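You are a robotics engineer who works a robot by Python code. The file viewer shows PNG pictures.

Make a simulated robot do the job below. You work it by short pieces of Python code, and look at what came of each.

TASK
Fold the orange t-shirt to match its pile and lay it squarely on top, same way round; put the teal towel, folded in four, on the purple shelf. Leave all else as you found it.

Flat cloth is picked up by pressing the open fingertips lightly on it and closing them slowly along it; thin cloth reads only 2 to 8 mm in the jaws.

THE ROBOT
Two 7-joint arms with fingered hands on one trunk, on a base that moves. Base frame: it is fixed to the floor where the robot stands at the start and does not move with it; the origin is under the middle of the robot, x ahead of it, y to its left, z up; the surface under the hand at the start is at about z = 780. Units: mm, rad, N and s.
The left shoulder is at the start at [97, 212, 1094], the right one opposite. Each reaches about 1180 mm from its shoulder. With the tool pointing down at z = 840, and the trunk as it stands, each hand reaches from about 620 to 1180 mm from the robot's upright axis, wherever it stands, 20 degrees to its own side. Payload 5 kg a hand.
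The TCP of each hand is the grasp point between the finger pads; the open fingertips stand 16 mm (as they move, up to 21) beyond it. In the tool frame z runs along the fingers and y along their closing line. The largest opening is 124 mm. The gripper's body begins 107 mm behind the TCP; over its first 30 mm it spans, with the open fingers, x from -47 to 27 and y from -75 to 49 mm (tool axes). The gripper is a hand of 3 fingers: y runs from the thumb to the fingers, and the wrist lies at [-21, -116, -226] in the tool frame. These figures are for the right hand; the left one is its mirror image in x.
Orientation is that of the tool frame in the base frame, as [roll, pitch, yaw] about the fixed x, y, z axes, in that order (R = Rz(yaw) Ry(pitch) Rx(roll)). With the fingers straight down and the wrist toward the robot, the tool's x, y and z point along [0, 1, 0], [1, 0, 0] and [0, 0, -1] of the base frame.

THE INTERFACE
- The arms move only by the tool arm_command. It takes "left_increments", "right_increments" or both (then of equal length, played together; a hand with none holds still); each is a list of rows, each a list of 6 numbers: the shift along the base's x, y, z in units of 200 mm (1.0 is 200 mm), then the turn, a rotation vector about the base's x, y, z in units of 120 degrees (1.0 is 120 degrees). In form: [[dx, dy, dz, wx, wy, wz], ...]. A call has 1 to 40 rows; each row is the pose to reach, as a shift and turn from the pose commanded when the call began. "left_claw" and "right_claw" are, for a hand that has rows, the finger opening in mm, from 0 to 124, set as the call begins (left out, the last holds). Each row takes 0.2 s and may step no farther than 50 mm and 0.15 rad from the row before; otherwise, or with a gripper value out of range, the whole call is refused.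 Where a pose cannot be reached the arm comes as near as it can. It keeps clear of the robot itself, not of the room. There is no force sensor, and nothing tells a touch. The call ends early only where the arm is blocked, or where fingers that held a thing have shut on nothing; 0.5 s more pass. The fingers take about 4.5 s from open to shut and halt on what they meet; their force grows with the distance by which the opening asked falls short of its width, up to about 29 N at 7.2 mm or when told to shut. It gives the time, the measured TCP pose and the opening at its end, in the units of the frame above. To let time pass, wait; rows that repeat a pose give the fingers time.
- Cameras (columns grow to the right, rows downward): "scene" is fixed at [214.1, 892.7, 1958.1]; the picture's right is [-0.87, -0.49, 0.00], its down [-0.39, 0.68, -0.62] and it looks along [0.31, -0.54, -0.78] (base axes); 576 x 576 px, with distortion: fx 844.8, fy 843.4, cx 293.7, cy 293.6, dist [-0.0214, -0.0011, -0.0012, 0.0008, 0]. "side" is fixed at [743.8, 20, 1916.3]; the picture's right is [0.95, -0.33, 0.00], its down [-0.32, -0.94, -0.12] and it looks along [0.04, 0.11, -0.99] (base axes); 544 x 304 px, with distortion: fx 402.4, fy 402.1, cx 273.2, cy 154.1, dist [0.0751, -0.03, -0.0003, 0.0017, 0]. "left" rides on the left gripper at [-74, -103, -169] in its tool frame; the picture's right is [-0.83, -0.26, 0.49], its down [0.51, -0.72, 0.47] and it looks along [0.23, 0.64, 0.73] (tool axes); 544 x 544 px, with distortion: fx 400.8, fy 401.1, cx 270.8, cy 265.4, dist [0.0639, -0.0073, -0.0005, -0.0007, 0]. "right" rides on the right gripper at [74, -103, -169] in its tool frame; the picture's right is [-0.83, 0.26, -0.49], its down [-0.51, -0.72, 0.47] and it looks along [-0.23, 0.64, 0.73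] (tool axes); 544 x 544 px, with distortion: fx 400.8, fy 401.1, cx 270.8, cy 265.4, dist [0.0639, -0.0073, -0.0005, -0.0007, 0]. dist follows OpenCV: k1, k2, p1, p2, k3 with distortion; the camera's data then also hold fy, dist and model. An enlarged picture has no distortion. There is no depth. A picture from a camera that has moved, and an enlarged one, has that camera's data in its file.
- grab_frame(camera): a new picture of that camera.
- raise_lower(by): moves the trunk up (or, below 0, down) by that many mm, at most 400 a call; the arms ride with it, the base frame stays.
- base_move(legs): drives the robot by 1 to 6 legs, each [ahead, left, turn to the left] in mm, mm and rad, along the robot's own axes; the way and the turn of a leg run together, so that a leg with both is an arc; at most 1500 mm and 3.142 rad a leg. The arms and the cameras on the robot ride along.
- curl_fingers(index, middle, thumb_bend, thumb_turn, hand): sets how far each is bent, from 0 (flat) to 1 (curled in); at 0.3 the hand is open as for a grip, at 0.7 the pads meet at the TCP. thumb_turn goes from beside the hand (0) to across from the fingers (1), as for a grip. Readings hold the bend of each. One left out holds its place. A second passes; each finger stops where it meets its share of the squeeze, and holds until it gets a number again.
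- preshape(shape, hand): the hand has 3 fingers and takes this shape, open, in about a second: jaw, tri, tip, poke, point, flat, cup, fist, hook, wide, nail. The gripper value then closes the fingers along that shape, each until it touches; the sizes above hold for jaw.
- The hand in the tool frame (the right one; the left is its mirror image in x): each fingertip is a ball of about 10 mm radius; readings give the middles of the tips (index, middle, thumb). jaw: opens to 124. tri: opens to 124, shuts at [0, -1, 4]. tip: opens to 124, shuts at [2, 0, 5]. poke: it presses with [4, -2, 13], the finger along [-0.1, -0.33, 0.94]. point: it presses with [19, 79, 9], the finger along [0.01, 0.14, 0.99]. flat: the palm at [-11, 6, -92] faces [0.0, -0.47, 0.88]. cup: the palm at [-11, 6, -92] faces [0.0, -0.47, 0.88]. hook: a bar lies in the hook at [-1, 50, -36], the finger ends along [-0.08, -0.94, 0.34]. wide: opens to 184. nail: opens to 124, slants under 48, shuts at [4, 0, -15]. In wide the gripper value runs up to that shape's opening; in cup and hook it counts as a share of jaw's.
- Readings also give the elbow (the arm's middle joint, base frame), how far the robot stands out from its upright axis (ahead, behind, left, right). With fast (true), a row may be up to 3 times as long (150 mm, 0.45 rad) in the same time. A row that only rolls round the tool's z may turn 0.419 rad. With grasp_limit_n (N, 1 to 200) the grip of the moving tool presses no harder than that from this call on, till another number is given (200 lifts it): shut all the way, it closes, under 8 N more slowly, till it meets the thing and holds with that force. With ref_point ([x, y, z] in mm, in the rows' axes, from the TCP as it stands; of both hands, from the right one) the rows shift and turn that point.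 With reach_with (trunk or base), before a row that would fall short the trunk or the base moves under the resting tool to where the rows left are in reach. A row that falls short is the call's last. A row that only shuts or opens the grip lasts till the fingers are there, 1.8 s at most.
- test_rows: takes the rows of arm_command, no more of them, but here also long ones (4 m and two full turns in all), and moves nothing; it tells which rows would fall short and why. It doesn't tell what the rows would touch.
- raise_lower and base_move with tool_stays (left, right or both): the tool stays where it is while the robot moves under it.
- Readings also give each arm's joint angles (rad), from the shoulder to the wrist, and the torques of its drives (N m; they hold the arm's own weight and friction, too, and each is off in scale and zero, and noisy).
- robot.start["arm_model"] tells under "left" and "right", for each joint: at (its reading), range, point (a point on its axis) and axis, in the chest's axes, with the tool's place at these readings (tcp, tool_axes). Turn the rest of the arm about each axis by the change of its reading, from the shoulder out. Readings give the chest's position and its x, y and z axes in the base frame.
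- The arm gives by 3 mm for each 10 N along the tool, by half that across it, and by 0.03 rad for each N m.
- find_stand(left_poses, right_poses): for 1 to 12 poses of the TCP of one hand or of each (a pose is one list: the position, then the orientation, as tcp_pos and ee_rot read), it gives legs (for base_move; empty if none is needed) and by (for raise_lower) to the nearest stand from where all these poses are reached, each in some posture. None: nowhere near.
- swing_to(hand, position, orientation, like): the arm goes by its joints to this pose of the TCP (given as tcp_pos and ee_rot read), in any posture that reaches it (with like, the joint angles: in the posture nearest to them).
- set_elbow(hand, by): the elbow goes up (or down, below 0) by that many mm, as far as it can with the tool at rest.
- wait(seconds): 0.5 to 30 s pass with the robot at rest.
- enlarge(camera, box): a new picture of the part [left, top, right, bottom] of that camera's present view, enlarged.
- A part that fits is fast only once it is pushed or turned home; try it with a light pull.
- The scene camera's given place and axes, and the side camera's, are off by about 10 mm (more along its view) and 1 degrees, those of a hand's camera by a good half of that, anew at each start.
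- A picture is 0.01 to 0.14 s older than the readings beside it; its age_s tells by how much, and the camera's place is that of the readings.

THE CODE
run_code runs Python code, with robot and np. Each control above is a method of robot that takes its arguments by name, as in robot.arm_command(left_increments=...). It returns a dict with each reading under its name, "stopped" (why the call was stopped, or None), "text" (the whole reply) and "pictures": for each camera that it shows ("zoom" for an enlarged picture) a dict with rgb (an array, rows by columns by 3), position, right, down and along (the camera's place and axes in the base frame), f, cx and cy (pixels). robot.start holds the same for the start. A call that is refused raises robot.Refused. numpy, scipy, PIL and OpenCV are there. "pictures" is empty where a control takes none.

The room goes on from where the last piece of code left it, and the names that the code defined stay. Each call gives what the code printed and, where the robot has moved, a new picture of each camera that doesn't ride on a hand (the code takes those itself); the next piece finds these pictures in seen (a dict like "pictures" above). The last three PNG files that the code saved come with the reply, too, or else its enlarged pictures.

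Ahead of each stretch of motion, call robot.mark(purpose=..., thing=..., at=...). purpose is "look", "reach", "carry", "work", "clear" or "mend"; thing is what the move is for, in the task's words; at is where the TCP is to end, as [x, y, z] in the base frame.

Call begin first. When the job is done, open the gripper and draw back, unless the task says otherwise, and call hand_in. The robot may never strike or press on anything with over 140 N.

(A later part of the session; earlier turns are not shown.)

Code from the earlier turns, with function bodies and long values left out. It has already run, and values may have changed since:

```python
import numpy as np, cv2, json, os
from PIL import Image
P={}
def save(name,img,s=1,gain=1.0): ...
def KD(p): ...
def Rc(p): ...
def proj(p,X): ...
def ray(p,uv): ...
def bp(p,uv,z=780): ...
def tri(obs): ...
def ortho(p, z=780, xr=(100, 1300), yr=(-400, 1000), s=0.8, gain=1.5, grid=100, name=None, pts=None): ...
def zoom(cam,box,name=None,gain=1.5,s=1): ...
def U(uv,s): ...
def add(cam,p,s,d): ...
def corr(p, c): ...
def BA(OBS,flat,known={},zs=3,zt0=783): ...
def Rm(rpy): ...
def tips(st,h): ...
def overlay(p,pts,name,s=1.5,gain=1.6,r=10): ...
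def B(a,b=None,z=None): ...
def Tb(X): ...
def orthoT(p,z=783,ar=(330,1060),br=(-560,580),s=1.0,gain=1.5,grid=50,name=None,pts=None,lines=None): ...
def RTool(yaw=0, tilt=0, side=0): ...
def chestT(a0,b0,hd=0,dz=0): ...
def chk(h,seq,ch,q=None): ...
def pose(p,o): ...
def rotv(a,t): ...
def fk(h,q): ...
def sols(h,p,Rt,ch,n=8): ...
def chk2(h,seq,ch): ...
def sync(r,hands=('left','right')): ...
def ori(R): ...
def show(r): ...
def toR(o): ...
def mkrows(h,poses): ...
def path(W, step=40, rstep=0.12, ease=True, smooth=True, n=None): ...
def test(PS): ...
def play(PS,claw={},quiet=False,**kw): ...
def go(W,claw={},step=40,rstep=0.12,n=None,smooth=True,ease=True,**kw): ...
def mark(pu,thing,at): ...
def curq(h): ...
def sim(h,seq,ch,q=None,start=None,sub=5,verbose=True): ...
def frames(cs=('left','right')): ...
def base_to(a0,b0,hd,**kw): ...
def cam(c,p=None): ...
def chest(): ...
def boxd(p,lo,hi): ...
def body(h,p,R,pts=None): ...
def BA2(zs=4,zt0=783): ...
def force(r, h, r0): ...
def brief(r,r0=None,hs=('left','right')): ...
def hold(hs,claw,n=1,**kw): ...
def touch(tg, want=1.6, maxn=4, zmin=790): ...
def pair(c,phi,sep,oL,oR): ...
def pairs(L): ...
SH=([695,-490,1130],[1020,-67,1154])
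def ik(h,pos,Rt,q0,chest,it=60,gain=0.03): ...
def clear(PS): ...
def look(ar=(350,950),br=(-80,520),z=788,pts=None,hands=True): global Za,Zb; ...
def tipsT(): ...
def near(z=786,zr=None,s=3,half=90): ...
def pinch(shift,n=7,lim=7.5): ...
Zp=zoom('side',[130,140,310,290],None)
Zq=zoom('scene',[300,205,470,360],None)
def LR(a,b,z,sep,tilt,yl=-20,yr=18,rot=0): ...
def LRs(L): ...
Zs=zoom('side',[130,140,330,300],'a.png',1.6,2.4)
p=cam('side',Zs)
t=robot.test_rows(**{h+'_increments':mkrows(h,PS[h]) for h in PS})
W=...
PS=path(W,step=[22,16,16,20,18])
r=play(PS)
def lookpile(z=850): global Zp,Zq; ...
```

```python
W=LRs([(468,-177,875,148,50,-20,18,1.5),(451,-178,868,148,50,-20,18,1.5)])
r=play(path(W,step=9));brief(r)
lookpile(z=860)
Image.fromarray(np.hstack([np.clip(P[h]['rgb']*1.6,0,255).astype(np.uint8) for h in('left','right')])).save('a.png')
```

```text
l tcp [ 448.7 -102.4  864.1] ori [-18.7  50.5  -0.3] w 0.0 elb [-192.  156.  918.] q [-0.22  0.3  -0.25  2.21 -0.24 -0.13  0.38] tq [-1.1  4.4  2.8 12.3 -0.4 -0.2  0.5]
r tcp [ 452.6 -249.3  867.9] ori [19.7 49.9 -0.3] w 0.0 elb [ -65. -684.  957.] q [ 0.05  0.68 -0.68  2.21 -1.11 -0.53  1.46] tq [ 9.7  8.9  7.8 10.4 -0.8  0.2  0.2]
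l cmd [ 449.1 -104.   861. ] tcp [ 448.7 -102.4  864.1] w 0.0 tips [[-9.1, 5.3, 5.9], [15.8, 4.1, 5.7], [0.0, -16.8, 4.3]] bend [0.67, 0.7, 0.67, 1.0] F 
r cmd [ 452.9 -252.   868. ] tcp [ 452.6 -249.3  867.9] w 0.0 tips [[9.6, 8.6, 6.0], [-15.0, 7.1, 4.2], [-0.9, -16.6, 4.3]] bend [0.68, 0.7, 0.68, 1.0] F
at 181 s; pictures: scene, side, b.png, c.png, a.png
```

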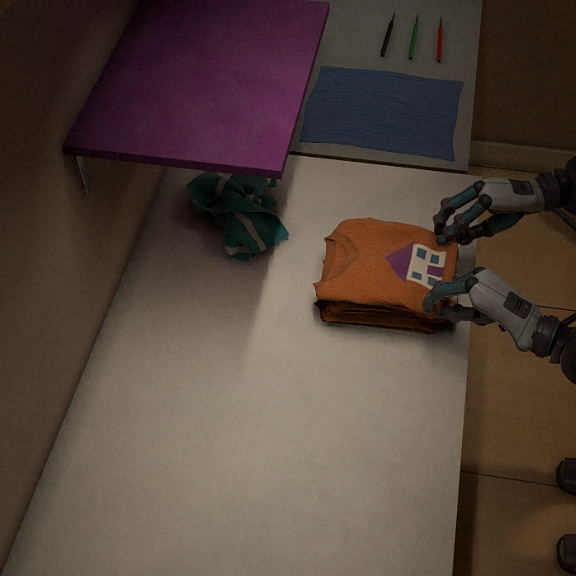

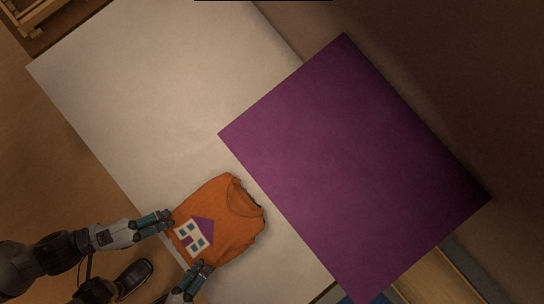

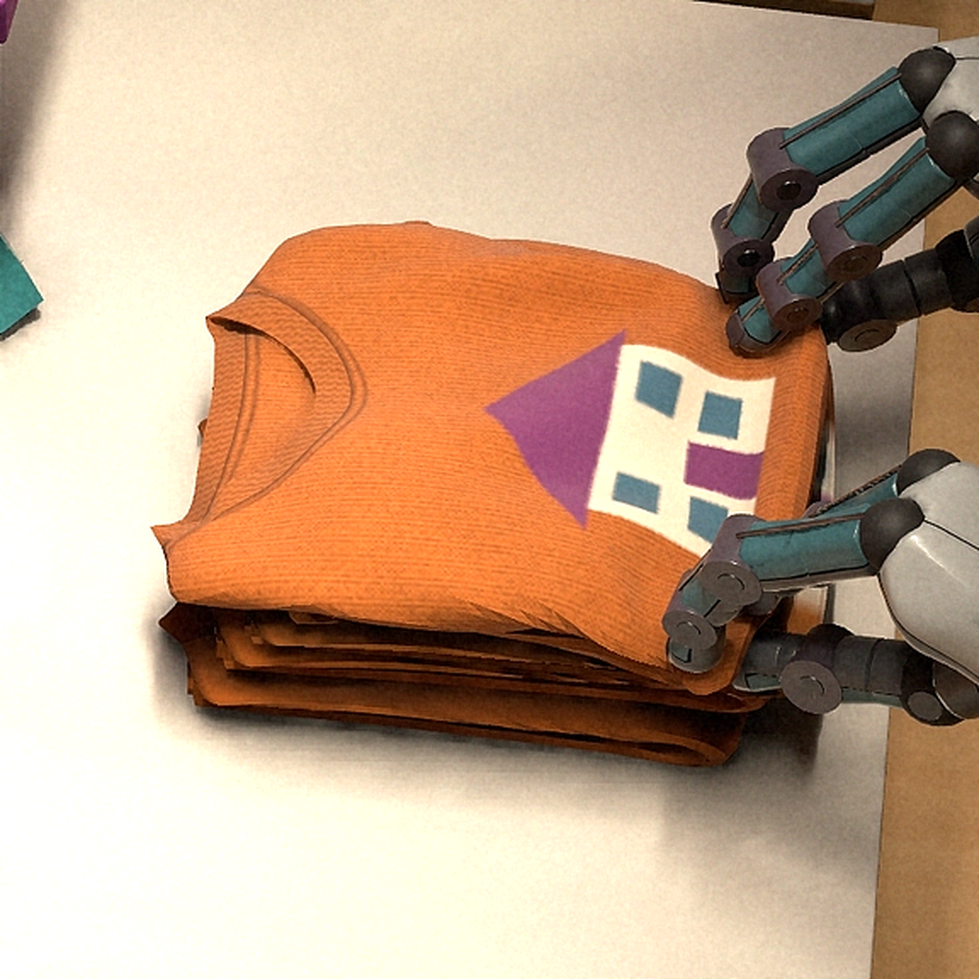

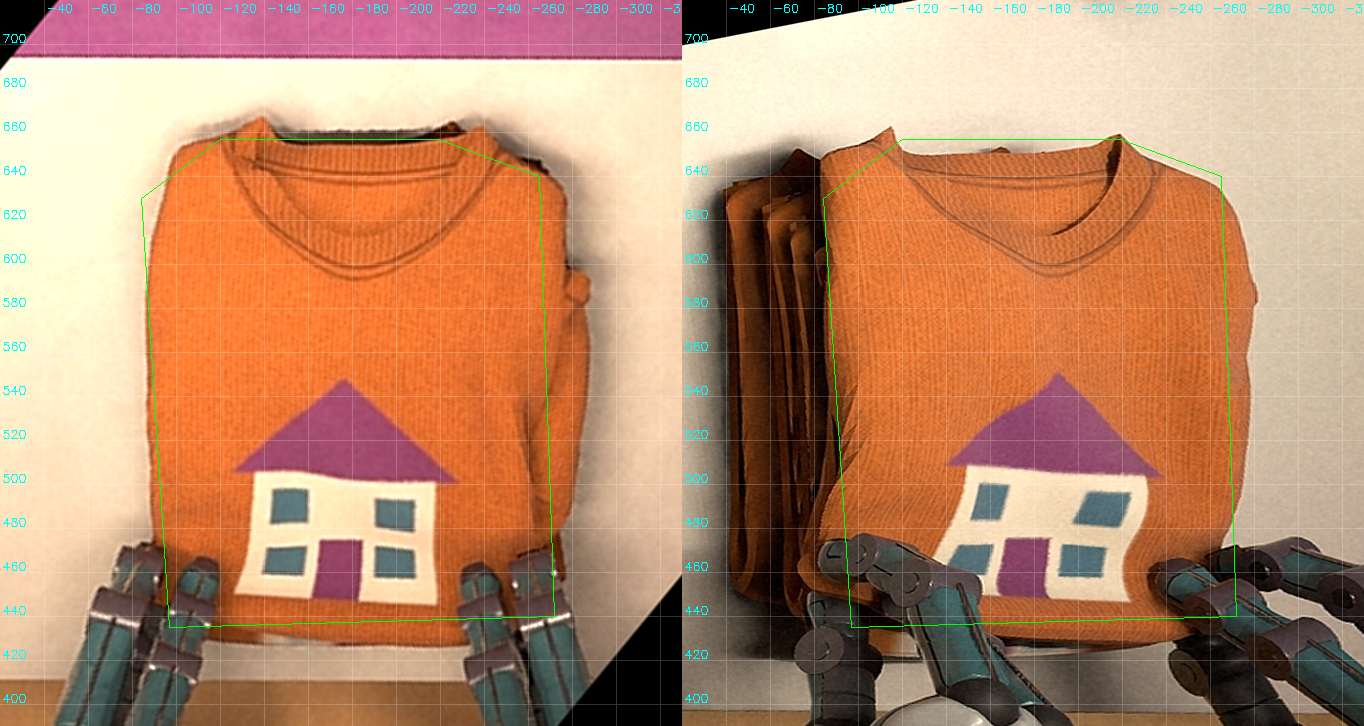

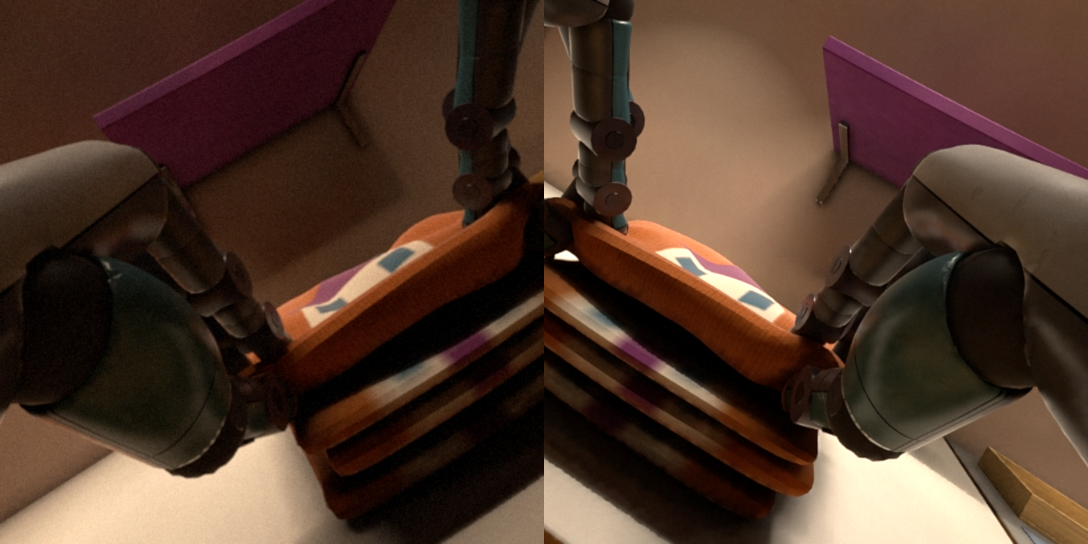

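```python
mark('clear','orange t-shirt',(400,-260,900))
r=go({'left':[((451,-102,867),(-18.5,50))],'right':[((454,-249,870),(19.5,50))]},n=1,quiet=True)
r=hold(['left','right'],{'left':17,'right':17},n=1);brief(r)
W={'left':[((412,-92,866),(-18.5,50)),((402,-80,900),(-18.5,46)),((470,-20,930),(-18,25))],'right':[((415,-259,869),(19.5,50)),((404,-270,905),(19.5,46)),((470,-330,935),(18,25))]}
PS=path(W,step=[10,16,35]);clear(PS);t=robot.test_rows(**{h+'_increments':mkrows(h,PS[h]) for h in PS});print(t['text'][:200])
if 'every row is in reach' in t['text']:
    r=play(PS)
    lookpile(z=856)
    Image.fromarray(np.hstack([np.clip(P[h]['rgb']*1.6,0,255).astype(np.uint8) for h in('left','right')])).save('a.png')
```

```text
l cmd [ 451. -102.  867.] tcp [ 451.3 -100.2  866.7] w 18.0 tips [[-7.7, 17.9, 4.6], [16.5, 17.7, 3.9], [-0.4, -15.6, 3.3]] bend [0.65, 0.65, 0.65, 1.0] F 
r cmd [ 454. -249.  870.] tcp [ 454.5 -247.3  870.3] w 19.0 tips [[7.5, 19.3, 5.0], [-16.1, 18.0, 5.1], [-0.5, -18.5, 2.9]] bend [0.64, 0.65, 0.63, 1.0] F 
left rows 12 ikerr 0 margin 0.05 shelf 238 @ 11 shelf2 550 wall 520 elb [-56. 316. 963.]
right rows 12 ikerr 0 margin 0.04 shelf 228 @ 11 shelf2 835 wall 520 elb [  56. -790. 1066.]
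arms apart 79 @ 0
every row is in reach
left fingertips at the last pose, as now bent (base frame): [[464.0, 137.0, 933.0], [463.0, 161.0, 933.0], [437.0, 144.0, 923.0]]
right fingertips at the last pose, as now bent (
l tcp [471.2 -18.4 930.2] ori [-18.   24.9   0. ] w 16.7 elb [-53. 320. 966.] q [ 0.05  0.69 -0.24  2.43  0.19 -0.91  0.46] tq [12.8 14.3 10.9 13.9 -1.2  1.4  0.7]
r tcp [ 471.1 -327.7  934.7] ori [18.2 24.9 -0.3] w 17.3 elb [  60. -789. 1066.] q [ 0.42  1.   -0.75  2.44 -0.06 -0.96  1.  ] tq [23.  13.5 10.1  8.6 -1.2  1.5  0.2]
at 187 s; pictures: scene, side, b.png, c.png, a.png
```

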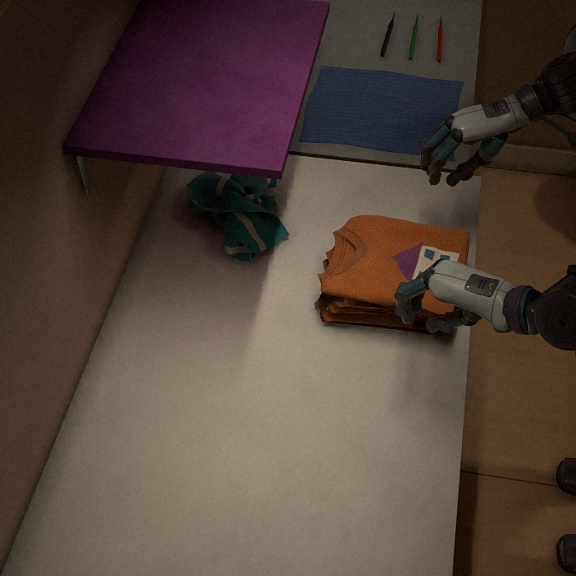

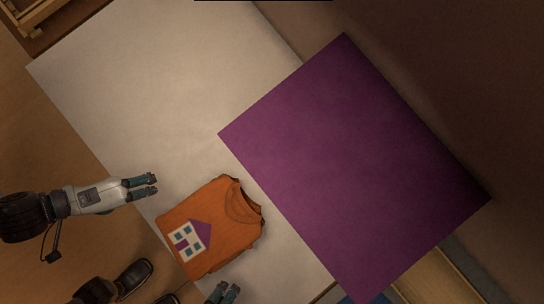

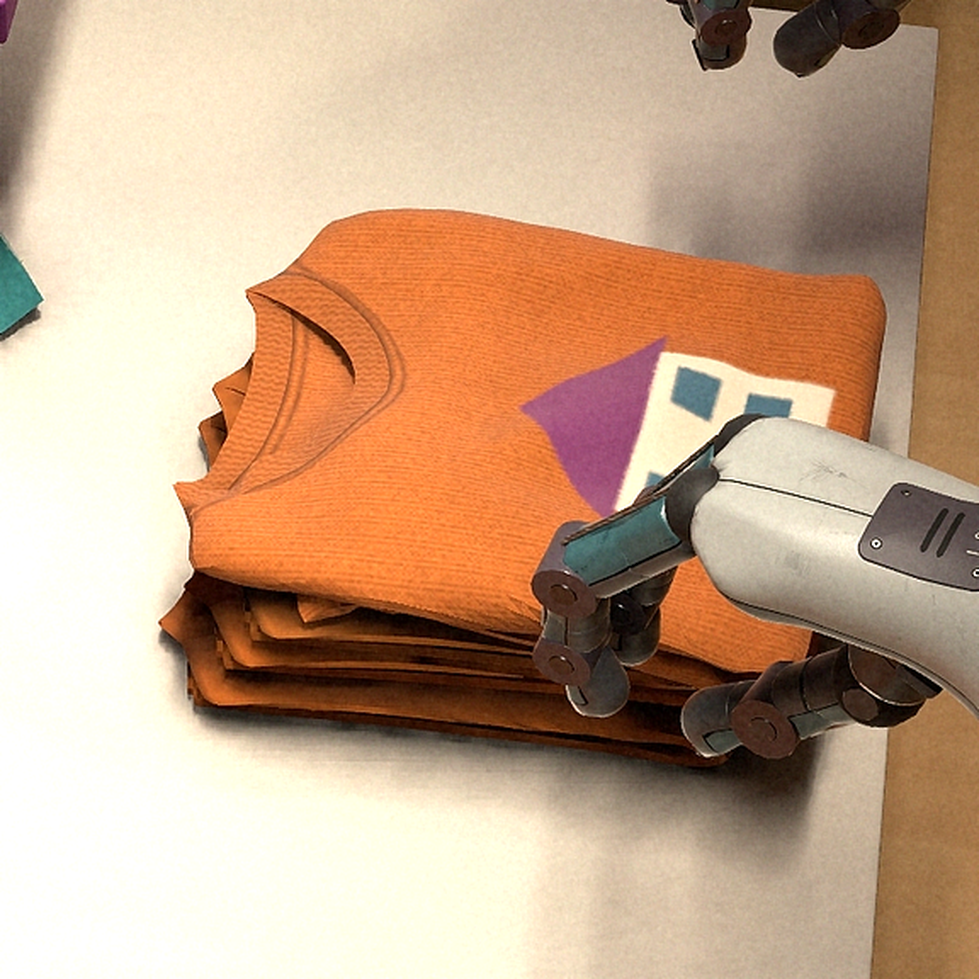

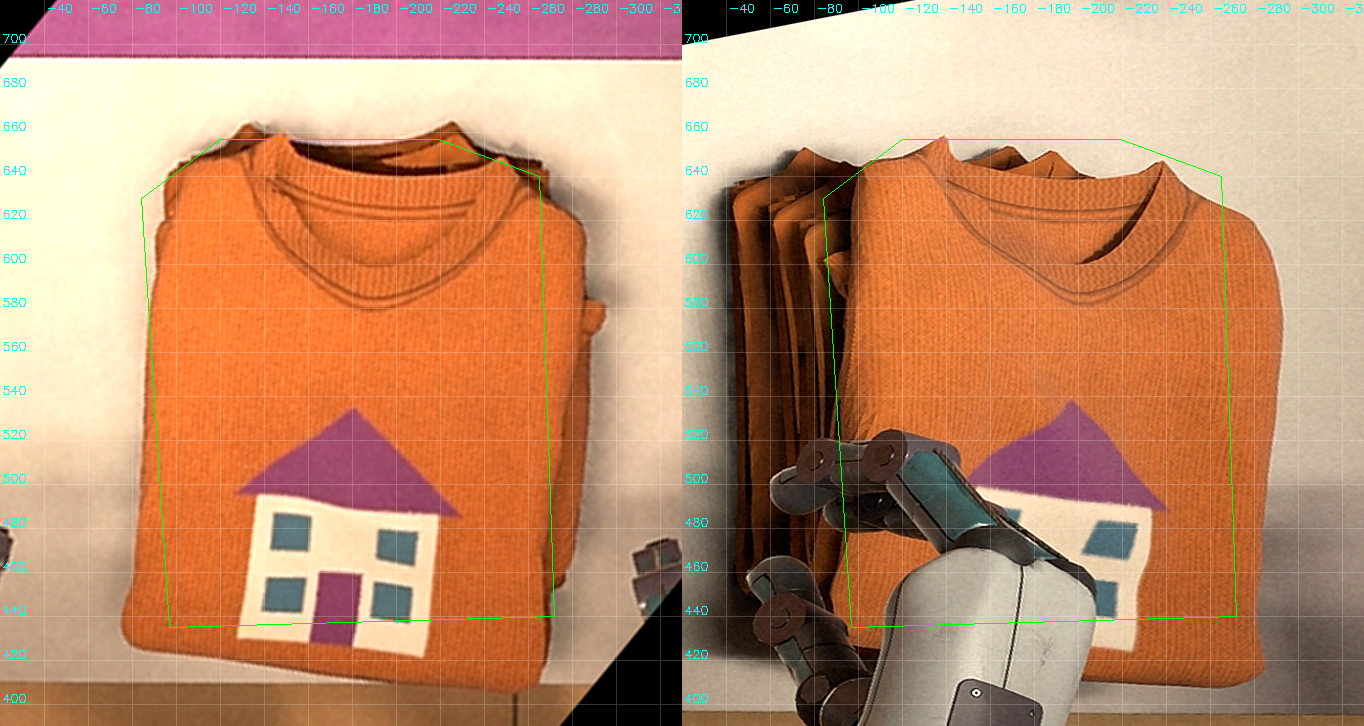

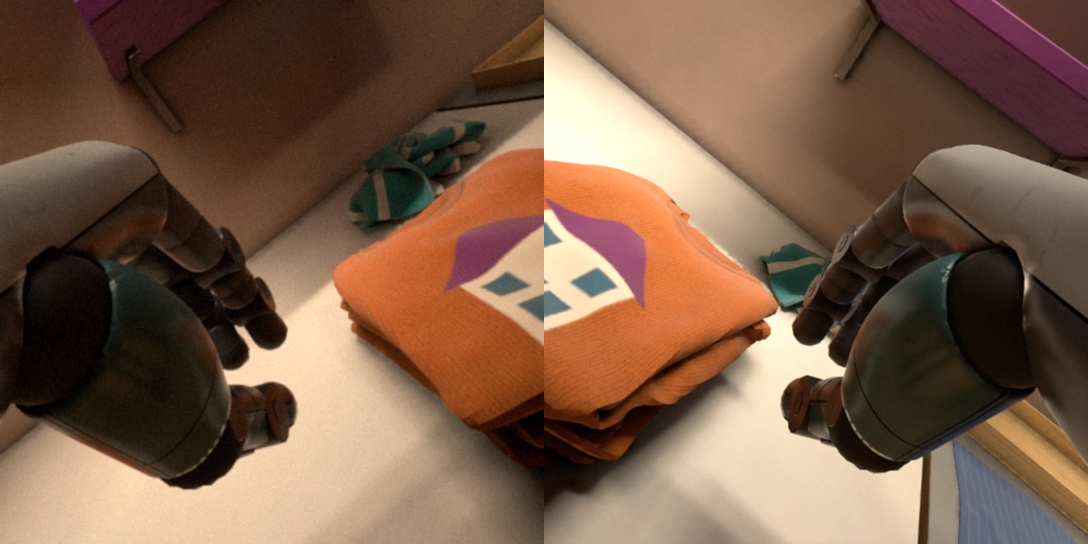

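```python
Zr=zoom('right',[0,140,330,470],'a.png',1.6,1.7)
Zl=zoom('left',[300,130,544,480],'b.png',1.7,1.7)
pz=cam('side',Zp);pq=cam('scene',Zq)
def pix(p,q): return proj(p,B(q))[0]
def tri2(qa,qb,z): 
    X_,e=tri([(pz,pix(pz,(*qa,z))),(pq,pix(pq,(*qb,z)))]);return Tb(X_).round(0),e
def ab(x,y,off=0): return (720-y/2.2,-20-(x-off)/2.2)
for nm,a_,b_ in [('roof',(354,407),(1072,400)),('eaveR',(462,515),(1167,511)),('colL',(284,133),(945,136)),('colR',(500,156),(1163,161)),('neck',(375,305),(1082,300)),('hbR',(425,657),(1133,651))]:
    print(nm,tri2(ab(*a_),ab(*b_,682),856))
```

```text
roof (array([ 538., -182.,  874.]), [0.0, 0.0])
eaveR (array([ 488., -230.,  867.]), [0.1, 0.1])
colL (array([ 659., -148.,  846.]), [0.2, 0.2])
colR (array([ 648., -247.,  846.]), [0.3, 0.3])
neck (array([ 583., -191.,  868.]), [0.1, 0.1])
hbR (array([ 425., -214.,  869.]), [0.2, 0.2])
at 187 s; pictures: a.png, b.png
```

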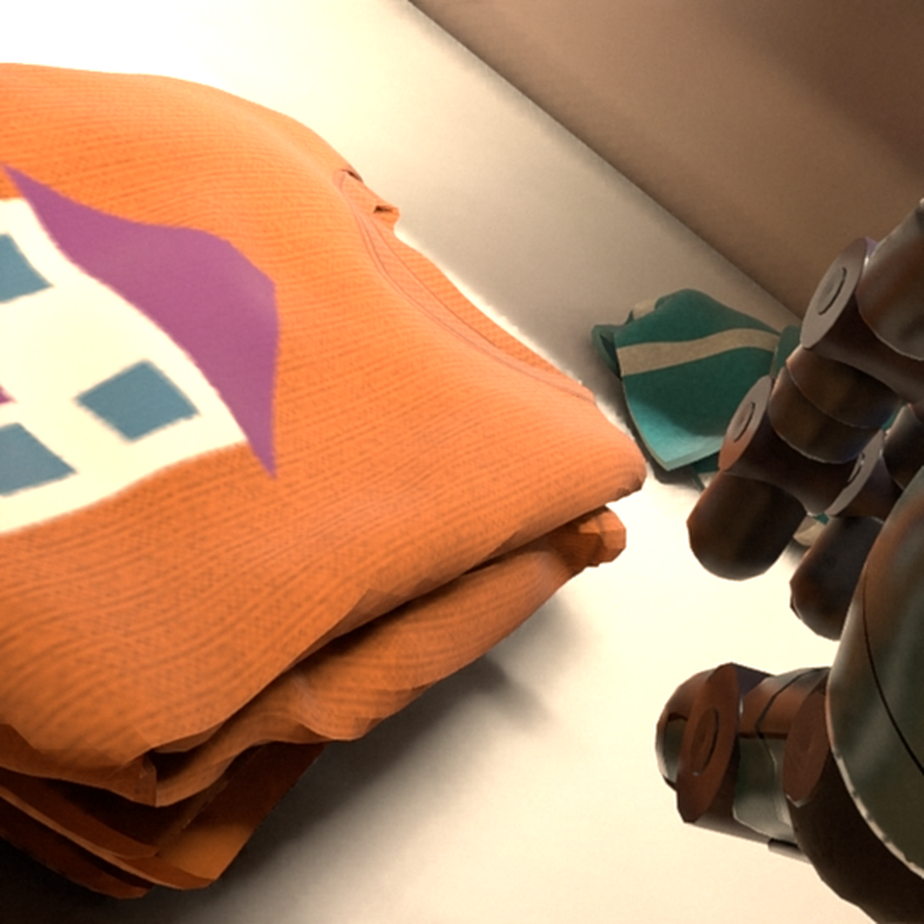

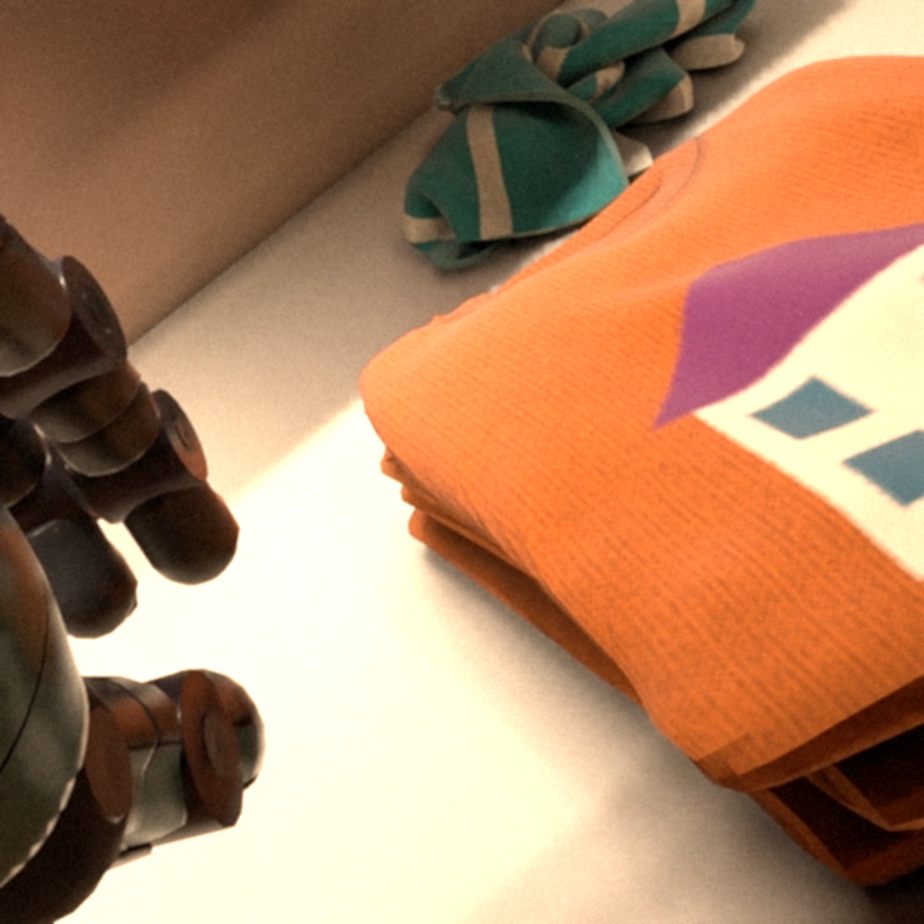

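```python
W={'right':[((400,-300,900),(10,38)),((378,-254,858),(4,44)),((388,-250,853),(2,45))]}
PS=path(W,step=[35,25,10]);clear(PS);t=robot.test_rows(right_increments=mkrows('right',PS['right']));print(t['text'][:200])
if 'every row is in reach' in t['text']:
    mark('mend','orange t-shirt',(412,-248,853))
    r=play(PS,{'right':6})
    r=go({'right':[((412,-249,853),(2,45))]},step=6,quiet=True);brief(r,None,['right'])
    lookpile(z=856)
    Image.fromarray(np.hstack([np.clip(P[h]['rgb']*1.6,0,255).astype(np.uint8) for h in('left','right')])).save('a.png')
```

```text
right rows 8 ikerr 0 margin 0.04 shelf 248 @ 0 shelf2 848 wall 537 elb [-115. -636.  936.]
arms apart 166 @ 7
every row is in reach
right fingertips at the last pose, as now bent (base frame): [[462.0, -85.0, 862.0], [471.0, -108.0, 862.0], [439.0, -104.0, 837.0]]
l tcp [471.1 -18.3 929.7] ori [-18.  25.   0.] w 16.7 elb [-54. 320. 966.] q [ 0.05  0.69 -0.24  2.43  0.19 -0.91  0.46] tq [12.7 14.1 11.5 15.1 -0.9  1.5  0.8]
r tcp [ 388.4 -248.   852.1] ori [ 2.1 44.8 -0.2] w 5.8 elb [-109. -640.  936.] q [-0.03  0.58 -0.82  2.27 -1.21 -0.95  1.38] tq [ 2.8  4.6  4.  11.8 -1.9  1.   0.4]
r cmd [ 412. -249.  853.] tcp [ 411.9 -246.8  853.1] w 5.8 tips [[8.7, 12.8, 5.0], [-15.7, 13.1, 5.1], [-0.4, -13.8, 4.2]] bend [0.68, 0.68, 0.68, 1.0] F
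at 191 s; pictures: scene, side, b.png, c.png, a.png
```

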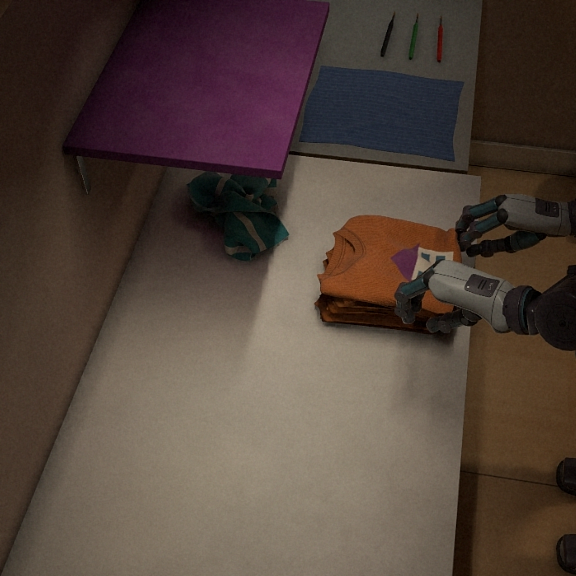

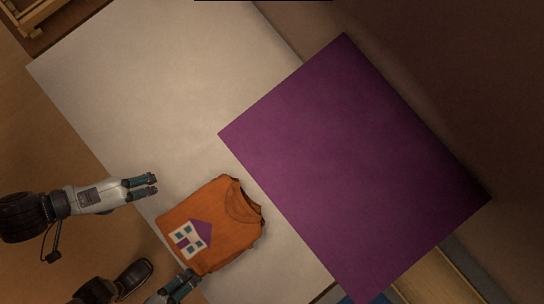

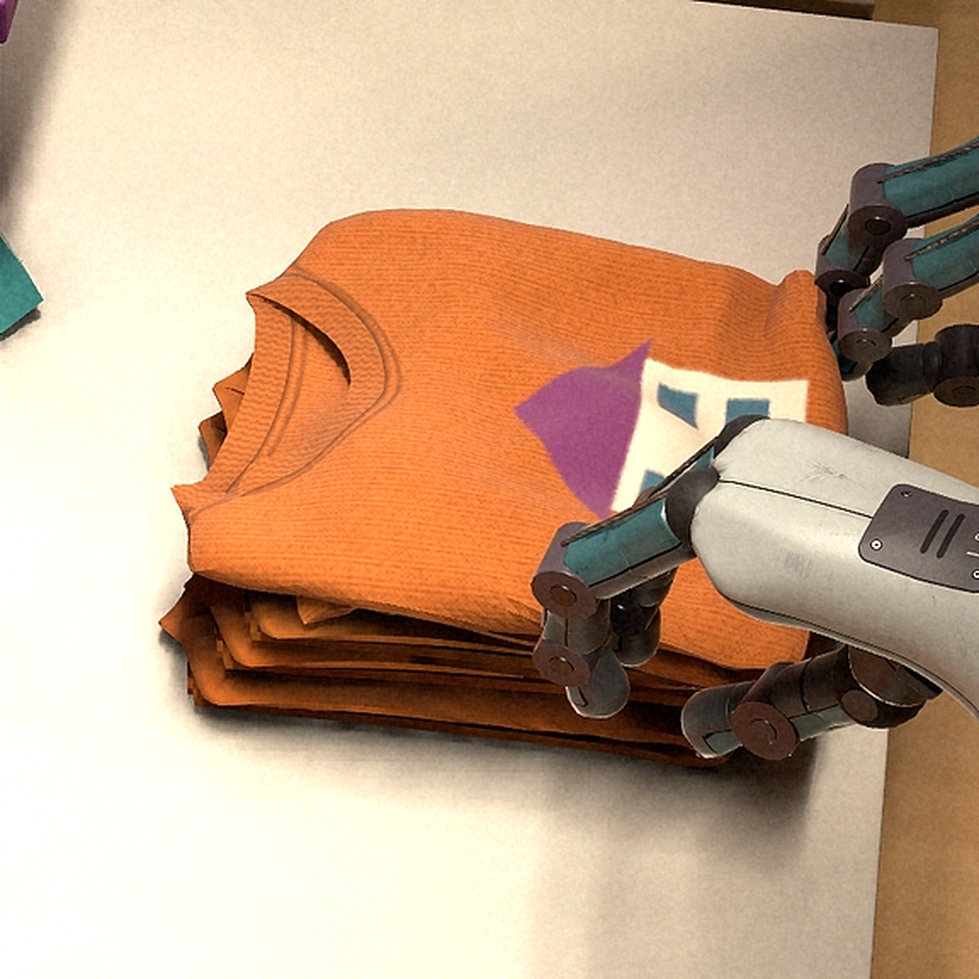

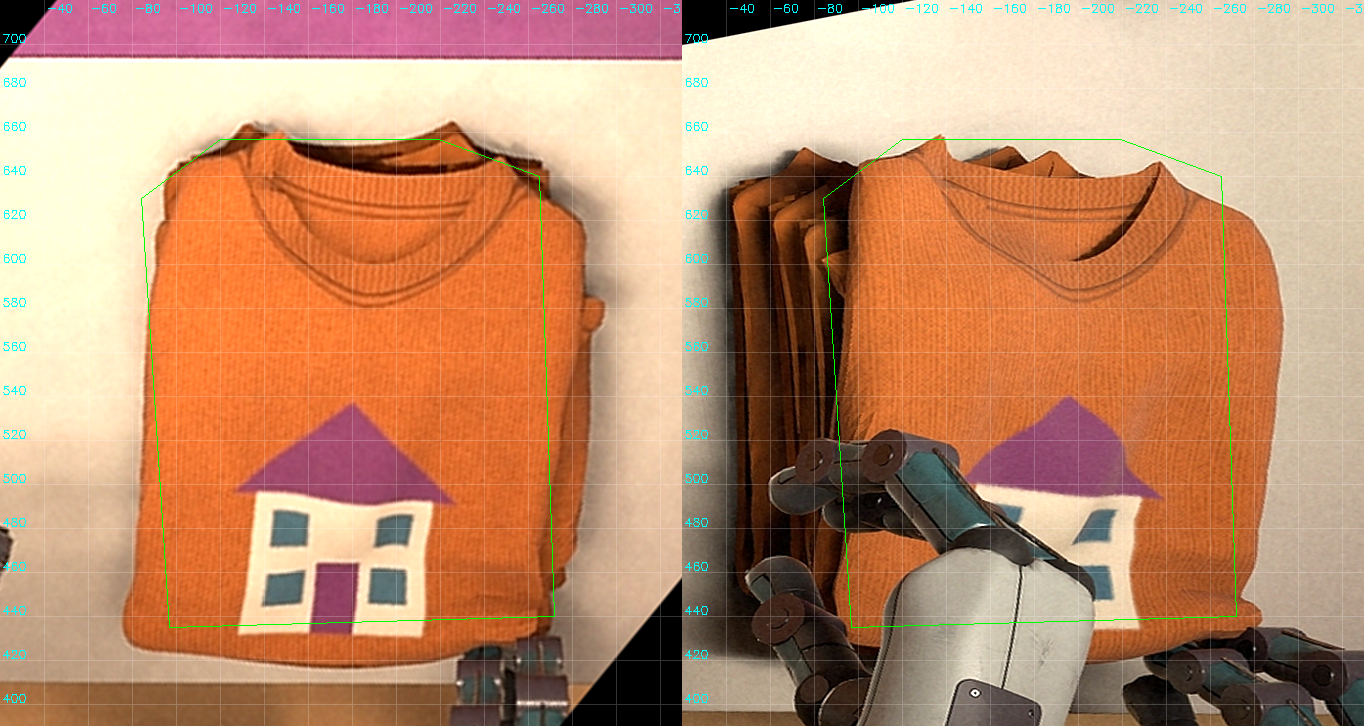

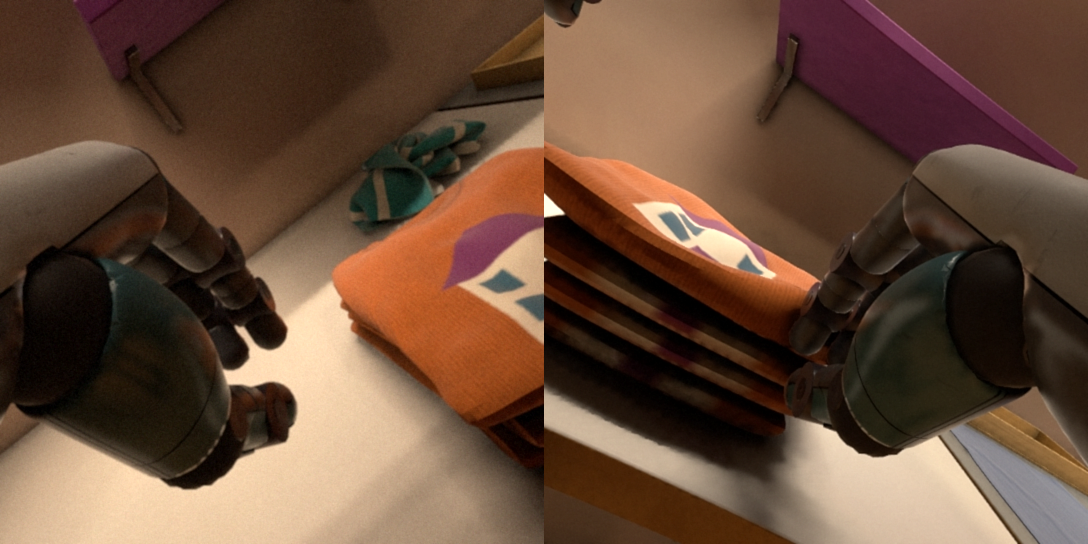

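```python
W={'left':[((470,-19,925),(-16,22)),((462,-30,885),(-6,10)),((454,-45,850),(2,3)),((452,-52,838),(4,0))],'right':[((392,-256,856),(2,44)),((430,-325,880),(0,28)),((530,-335,868),(-3,8)),((560,-322,843),(-4,0))]}
PS=path(W,step=[14,35,38,22]);clear(PS);t=robot.test_rows(**{h+'_increments':mkrows(h,PS[h]) for h in PS});print(t['text'][:200])
if 'every row is in reach' in t['text']:
    mark('mend','orange t-shirt',(560,-286,843))
    r=play(PS,{'right':84,'left':22});r0=r;print(tipsT().round(0))
    r=go({'left':[((452,-76,838),(4,0))],'right':[((560,-287,843),(-2,0))]},step=7,quiet=True);brief(r,r0);print(tipsT().round(0))
    lookpile(z=856)
    Image.fromarray(np.hstack([np.clip(P[h]['rgb']*1.6,0,255).astype(np.uint8) for h in('left','right')])).save('a.png')
```

```text
left rows 11 ikerr 0 margin 0.08 shelf 232 @ 2 shelf2 551 wall 509 elb [ -1. 192. 890.]
right rows 11 ikerr 0 margin 0.09 shelf 168 @ 9 shelf2 801 wall 401 elb [ 137. -630.  943.]
arms apart 89 @ 6
every row is in reach
left fingertips at the last pose, as now bent (base frame): [[462.0, 109.0, 833.0], [452.0, 130.0, 833.0], [425.0, 101.0, 835.0]]
right fingertips at the last pose, as now bent (
l tcp [452.4 -51.  837.6] ori [ 4.  -0.1 -0.2] w 20.7 elb [ -1. 194. 892.] q [ 0.21  0.4  -0.4   2.3  -0.02 -1.52  0.62] tq [16.9  5.7  7.1 15.5 -1.2  1.   0.7]
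r tcp [ 560.1 -320.5  843. ] ori [-4.1  0.1 -0.1] w 83.3 elb [ 139. -631.  945.] q [ 0.56  0.55 -0.63  2.08  0.15 -1.49  0.83] tq [34.1  5.  11.5  7.5 -1.   1.4  0.2]
[[ 474.  -57.  833.]
 [ 471.  -33.  832.]
 [ 431.  -53.  835.]
 [ 611. -315.  838.]
 [ 611. -340.  838.]
 [ 507. -317.  839.]]
l cmd [452. -76. 838.] tcp [452.  -74.1 838.1] w 20.7 tips [[-7.5, 21.0, 4.9], [16.3, 19.4, 5.1], [0.0, -21.9, 2.9]] bend [0.62, 0.63, 0.63, 1.0] F [0.  2.9 0.9]
r cmd [ 560. -287.  843.] tcp [ 559.9 -285.5  842.8] w 83.3 tips [[7.9, 51.3, 4.7], [-15.9, 51.7, 5.6], [0.6, -52.4, 4.0]] bend [0.43, 0.43, 0.43, 0.99] F [ 3.2 -2.7 -2.4]
[[ 473.  -80.  833.]
 [ 470.  -57.  833.]
 [ 430.  -76.  835.]
 [ 611. -280.  838.]
 [ 611. -303.  837.]
 [ 508. -283.  839.]]
at 196 s; pictures: scene, side, b.png, c.png, a.png
```

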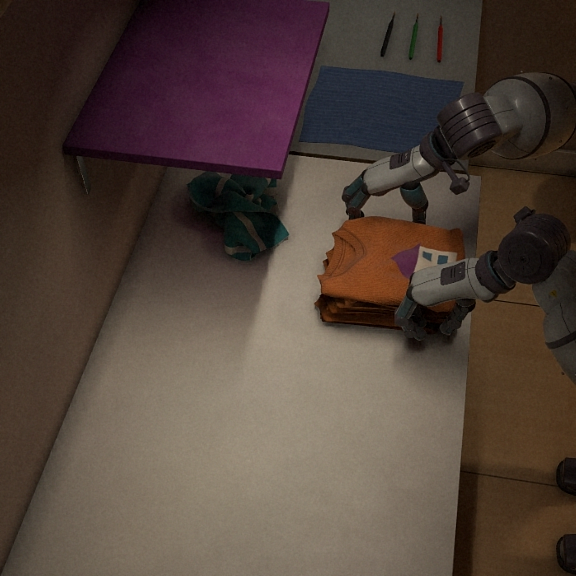

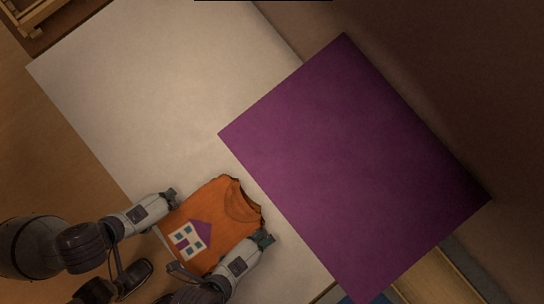

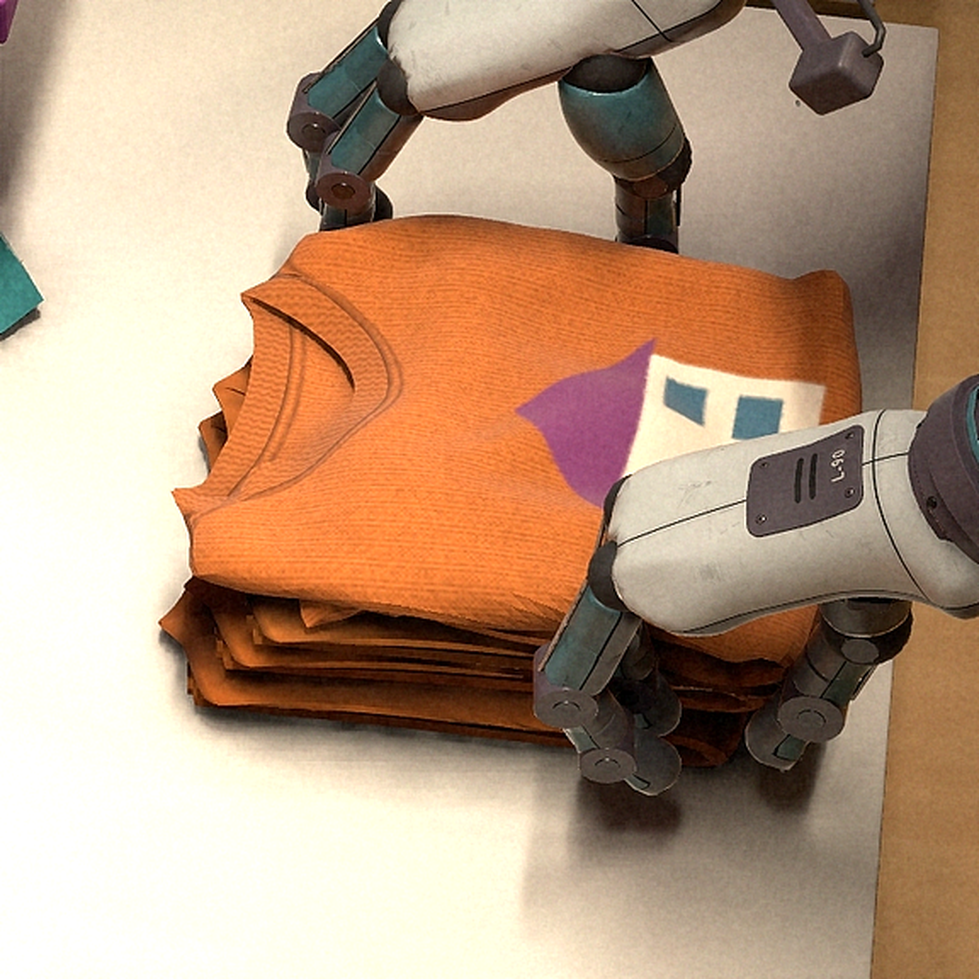

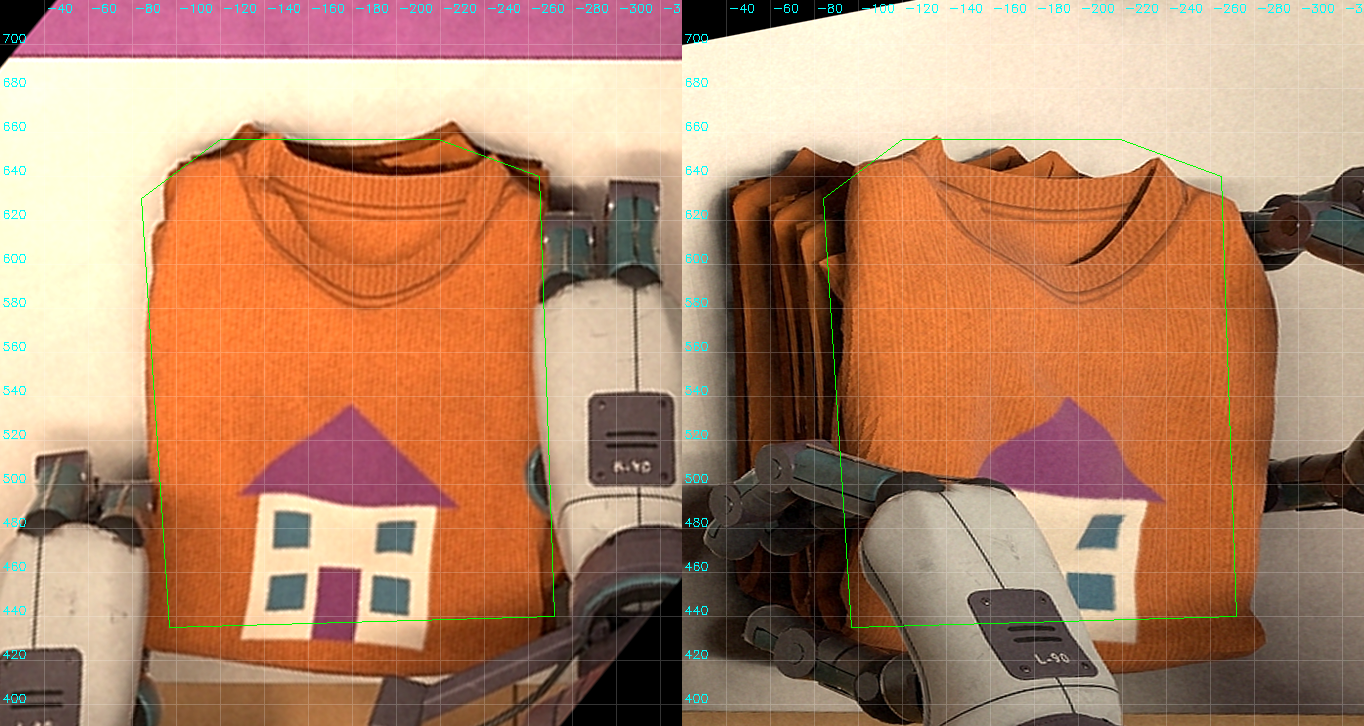

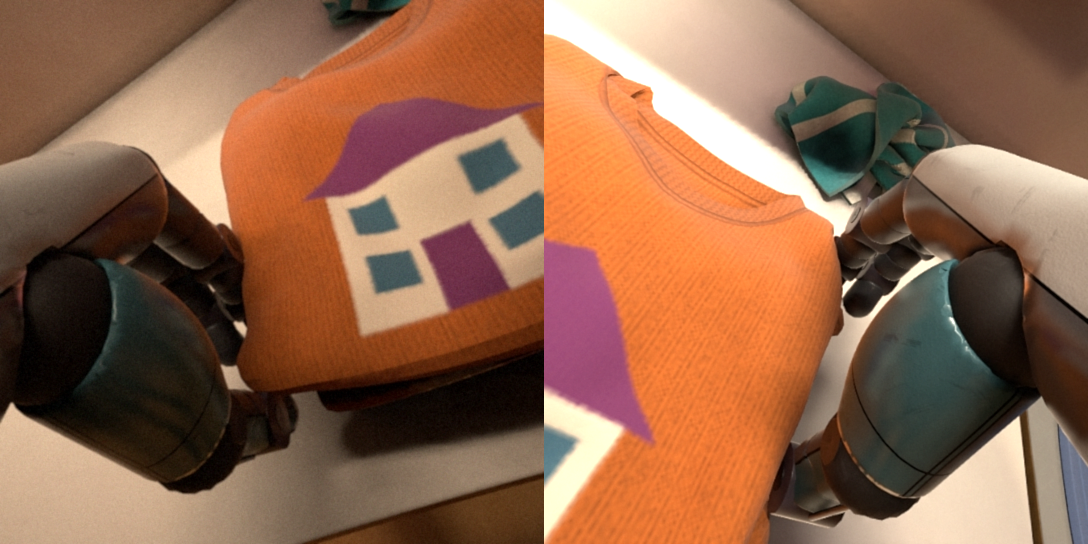

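```python
mark('clear','orange t-shirt',(600,-370,880))
W={'left':[((452,-50,840),(2,0)),((500,20,900),(-10,8))],'right':[((560,-315,845),(-2,0)),((600,-375,875),(0,12))]}
PS=path(W,step=[14,30]);clear(PS)
r=play(PS,{'right':45})
lookpile(z=856)
Image.fromarray(np.hstack([np.clip(P[h]['rgb']*1.9,0,255).astype(np.uint8) for h in('left','right')])).save('a.png')
```

```text
left rows 8 ikerr 0 margin 0.19 shelf 206 @ 7 shelf2 504 wall 473 elb [ 16. 293. 944.]
right rows 8 ikerr 0 margin 0.41 shelf 134 @ 7 shelf2 776 wall 380 elb [ 117. -682.  972.]
arms apart 66 @ 0
l tcp [500.6  22.1 900.5] ori [-9.8  7.8 -0.1] w 20.7 elb [ 16. 294. 946.] q [ 0.24  0.62 -0.24  2.31  0.33 -1.3   0.44] tq [17.5 13.4 11.9 13.5 -1.2  1.2  0.8]
r tcp [ 600.6 -373.1  874.4] ori [ 0.  12.   0.1] w 44.2 elb [ 117. -681.  971.] q [ 0.52  0.66 -0.56  2.1   0.13 -1.24  0.79] tq [33.4  9.  11.8  8.4 -1.2  1.9  0.2]
at 198 s; pictures: scene, side, b.png, c.png, a.png
```

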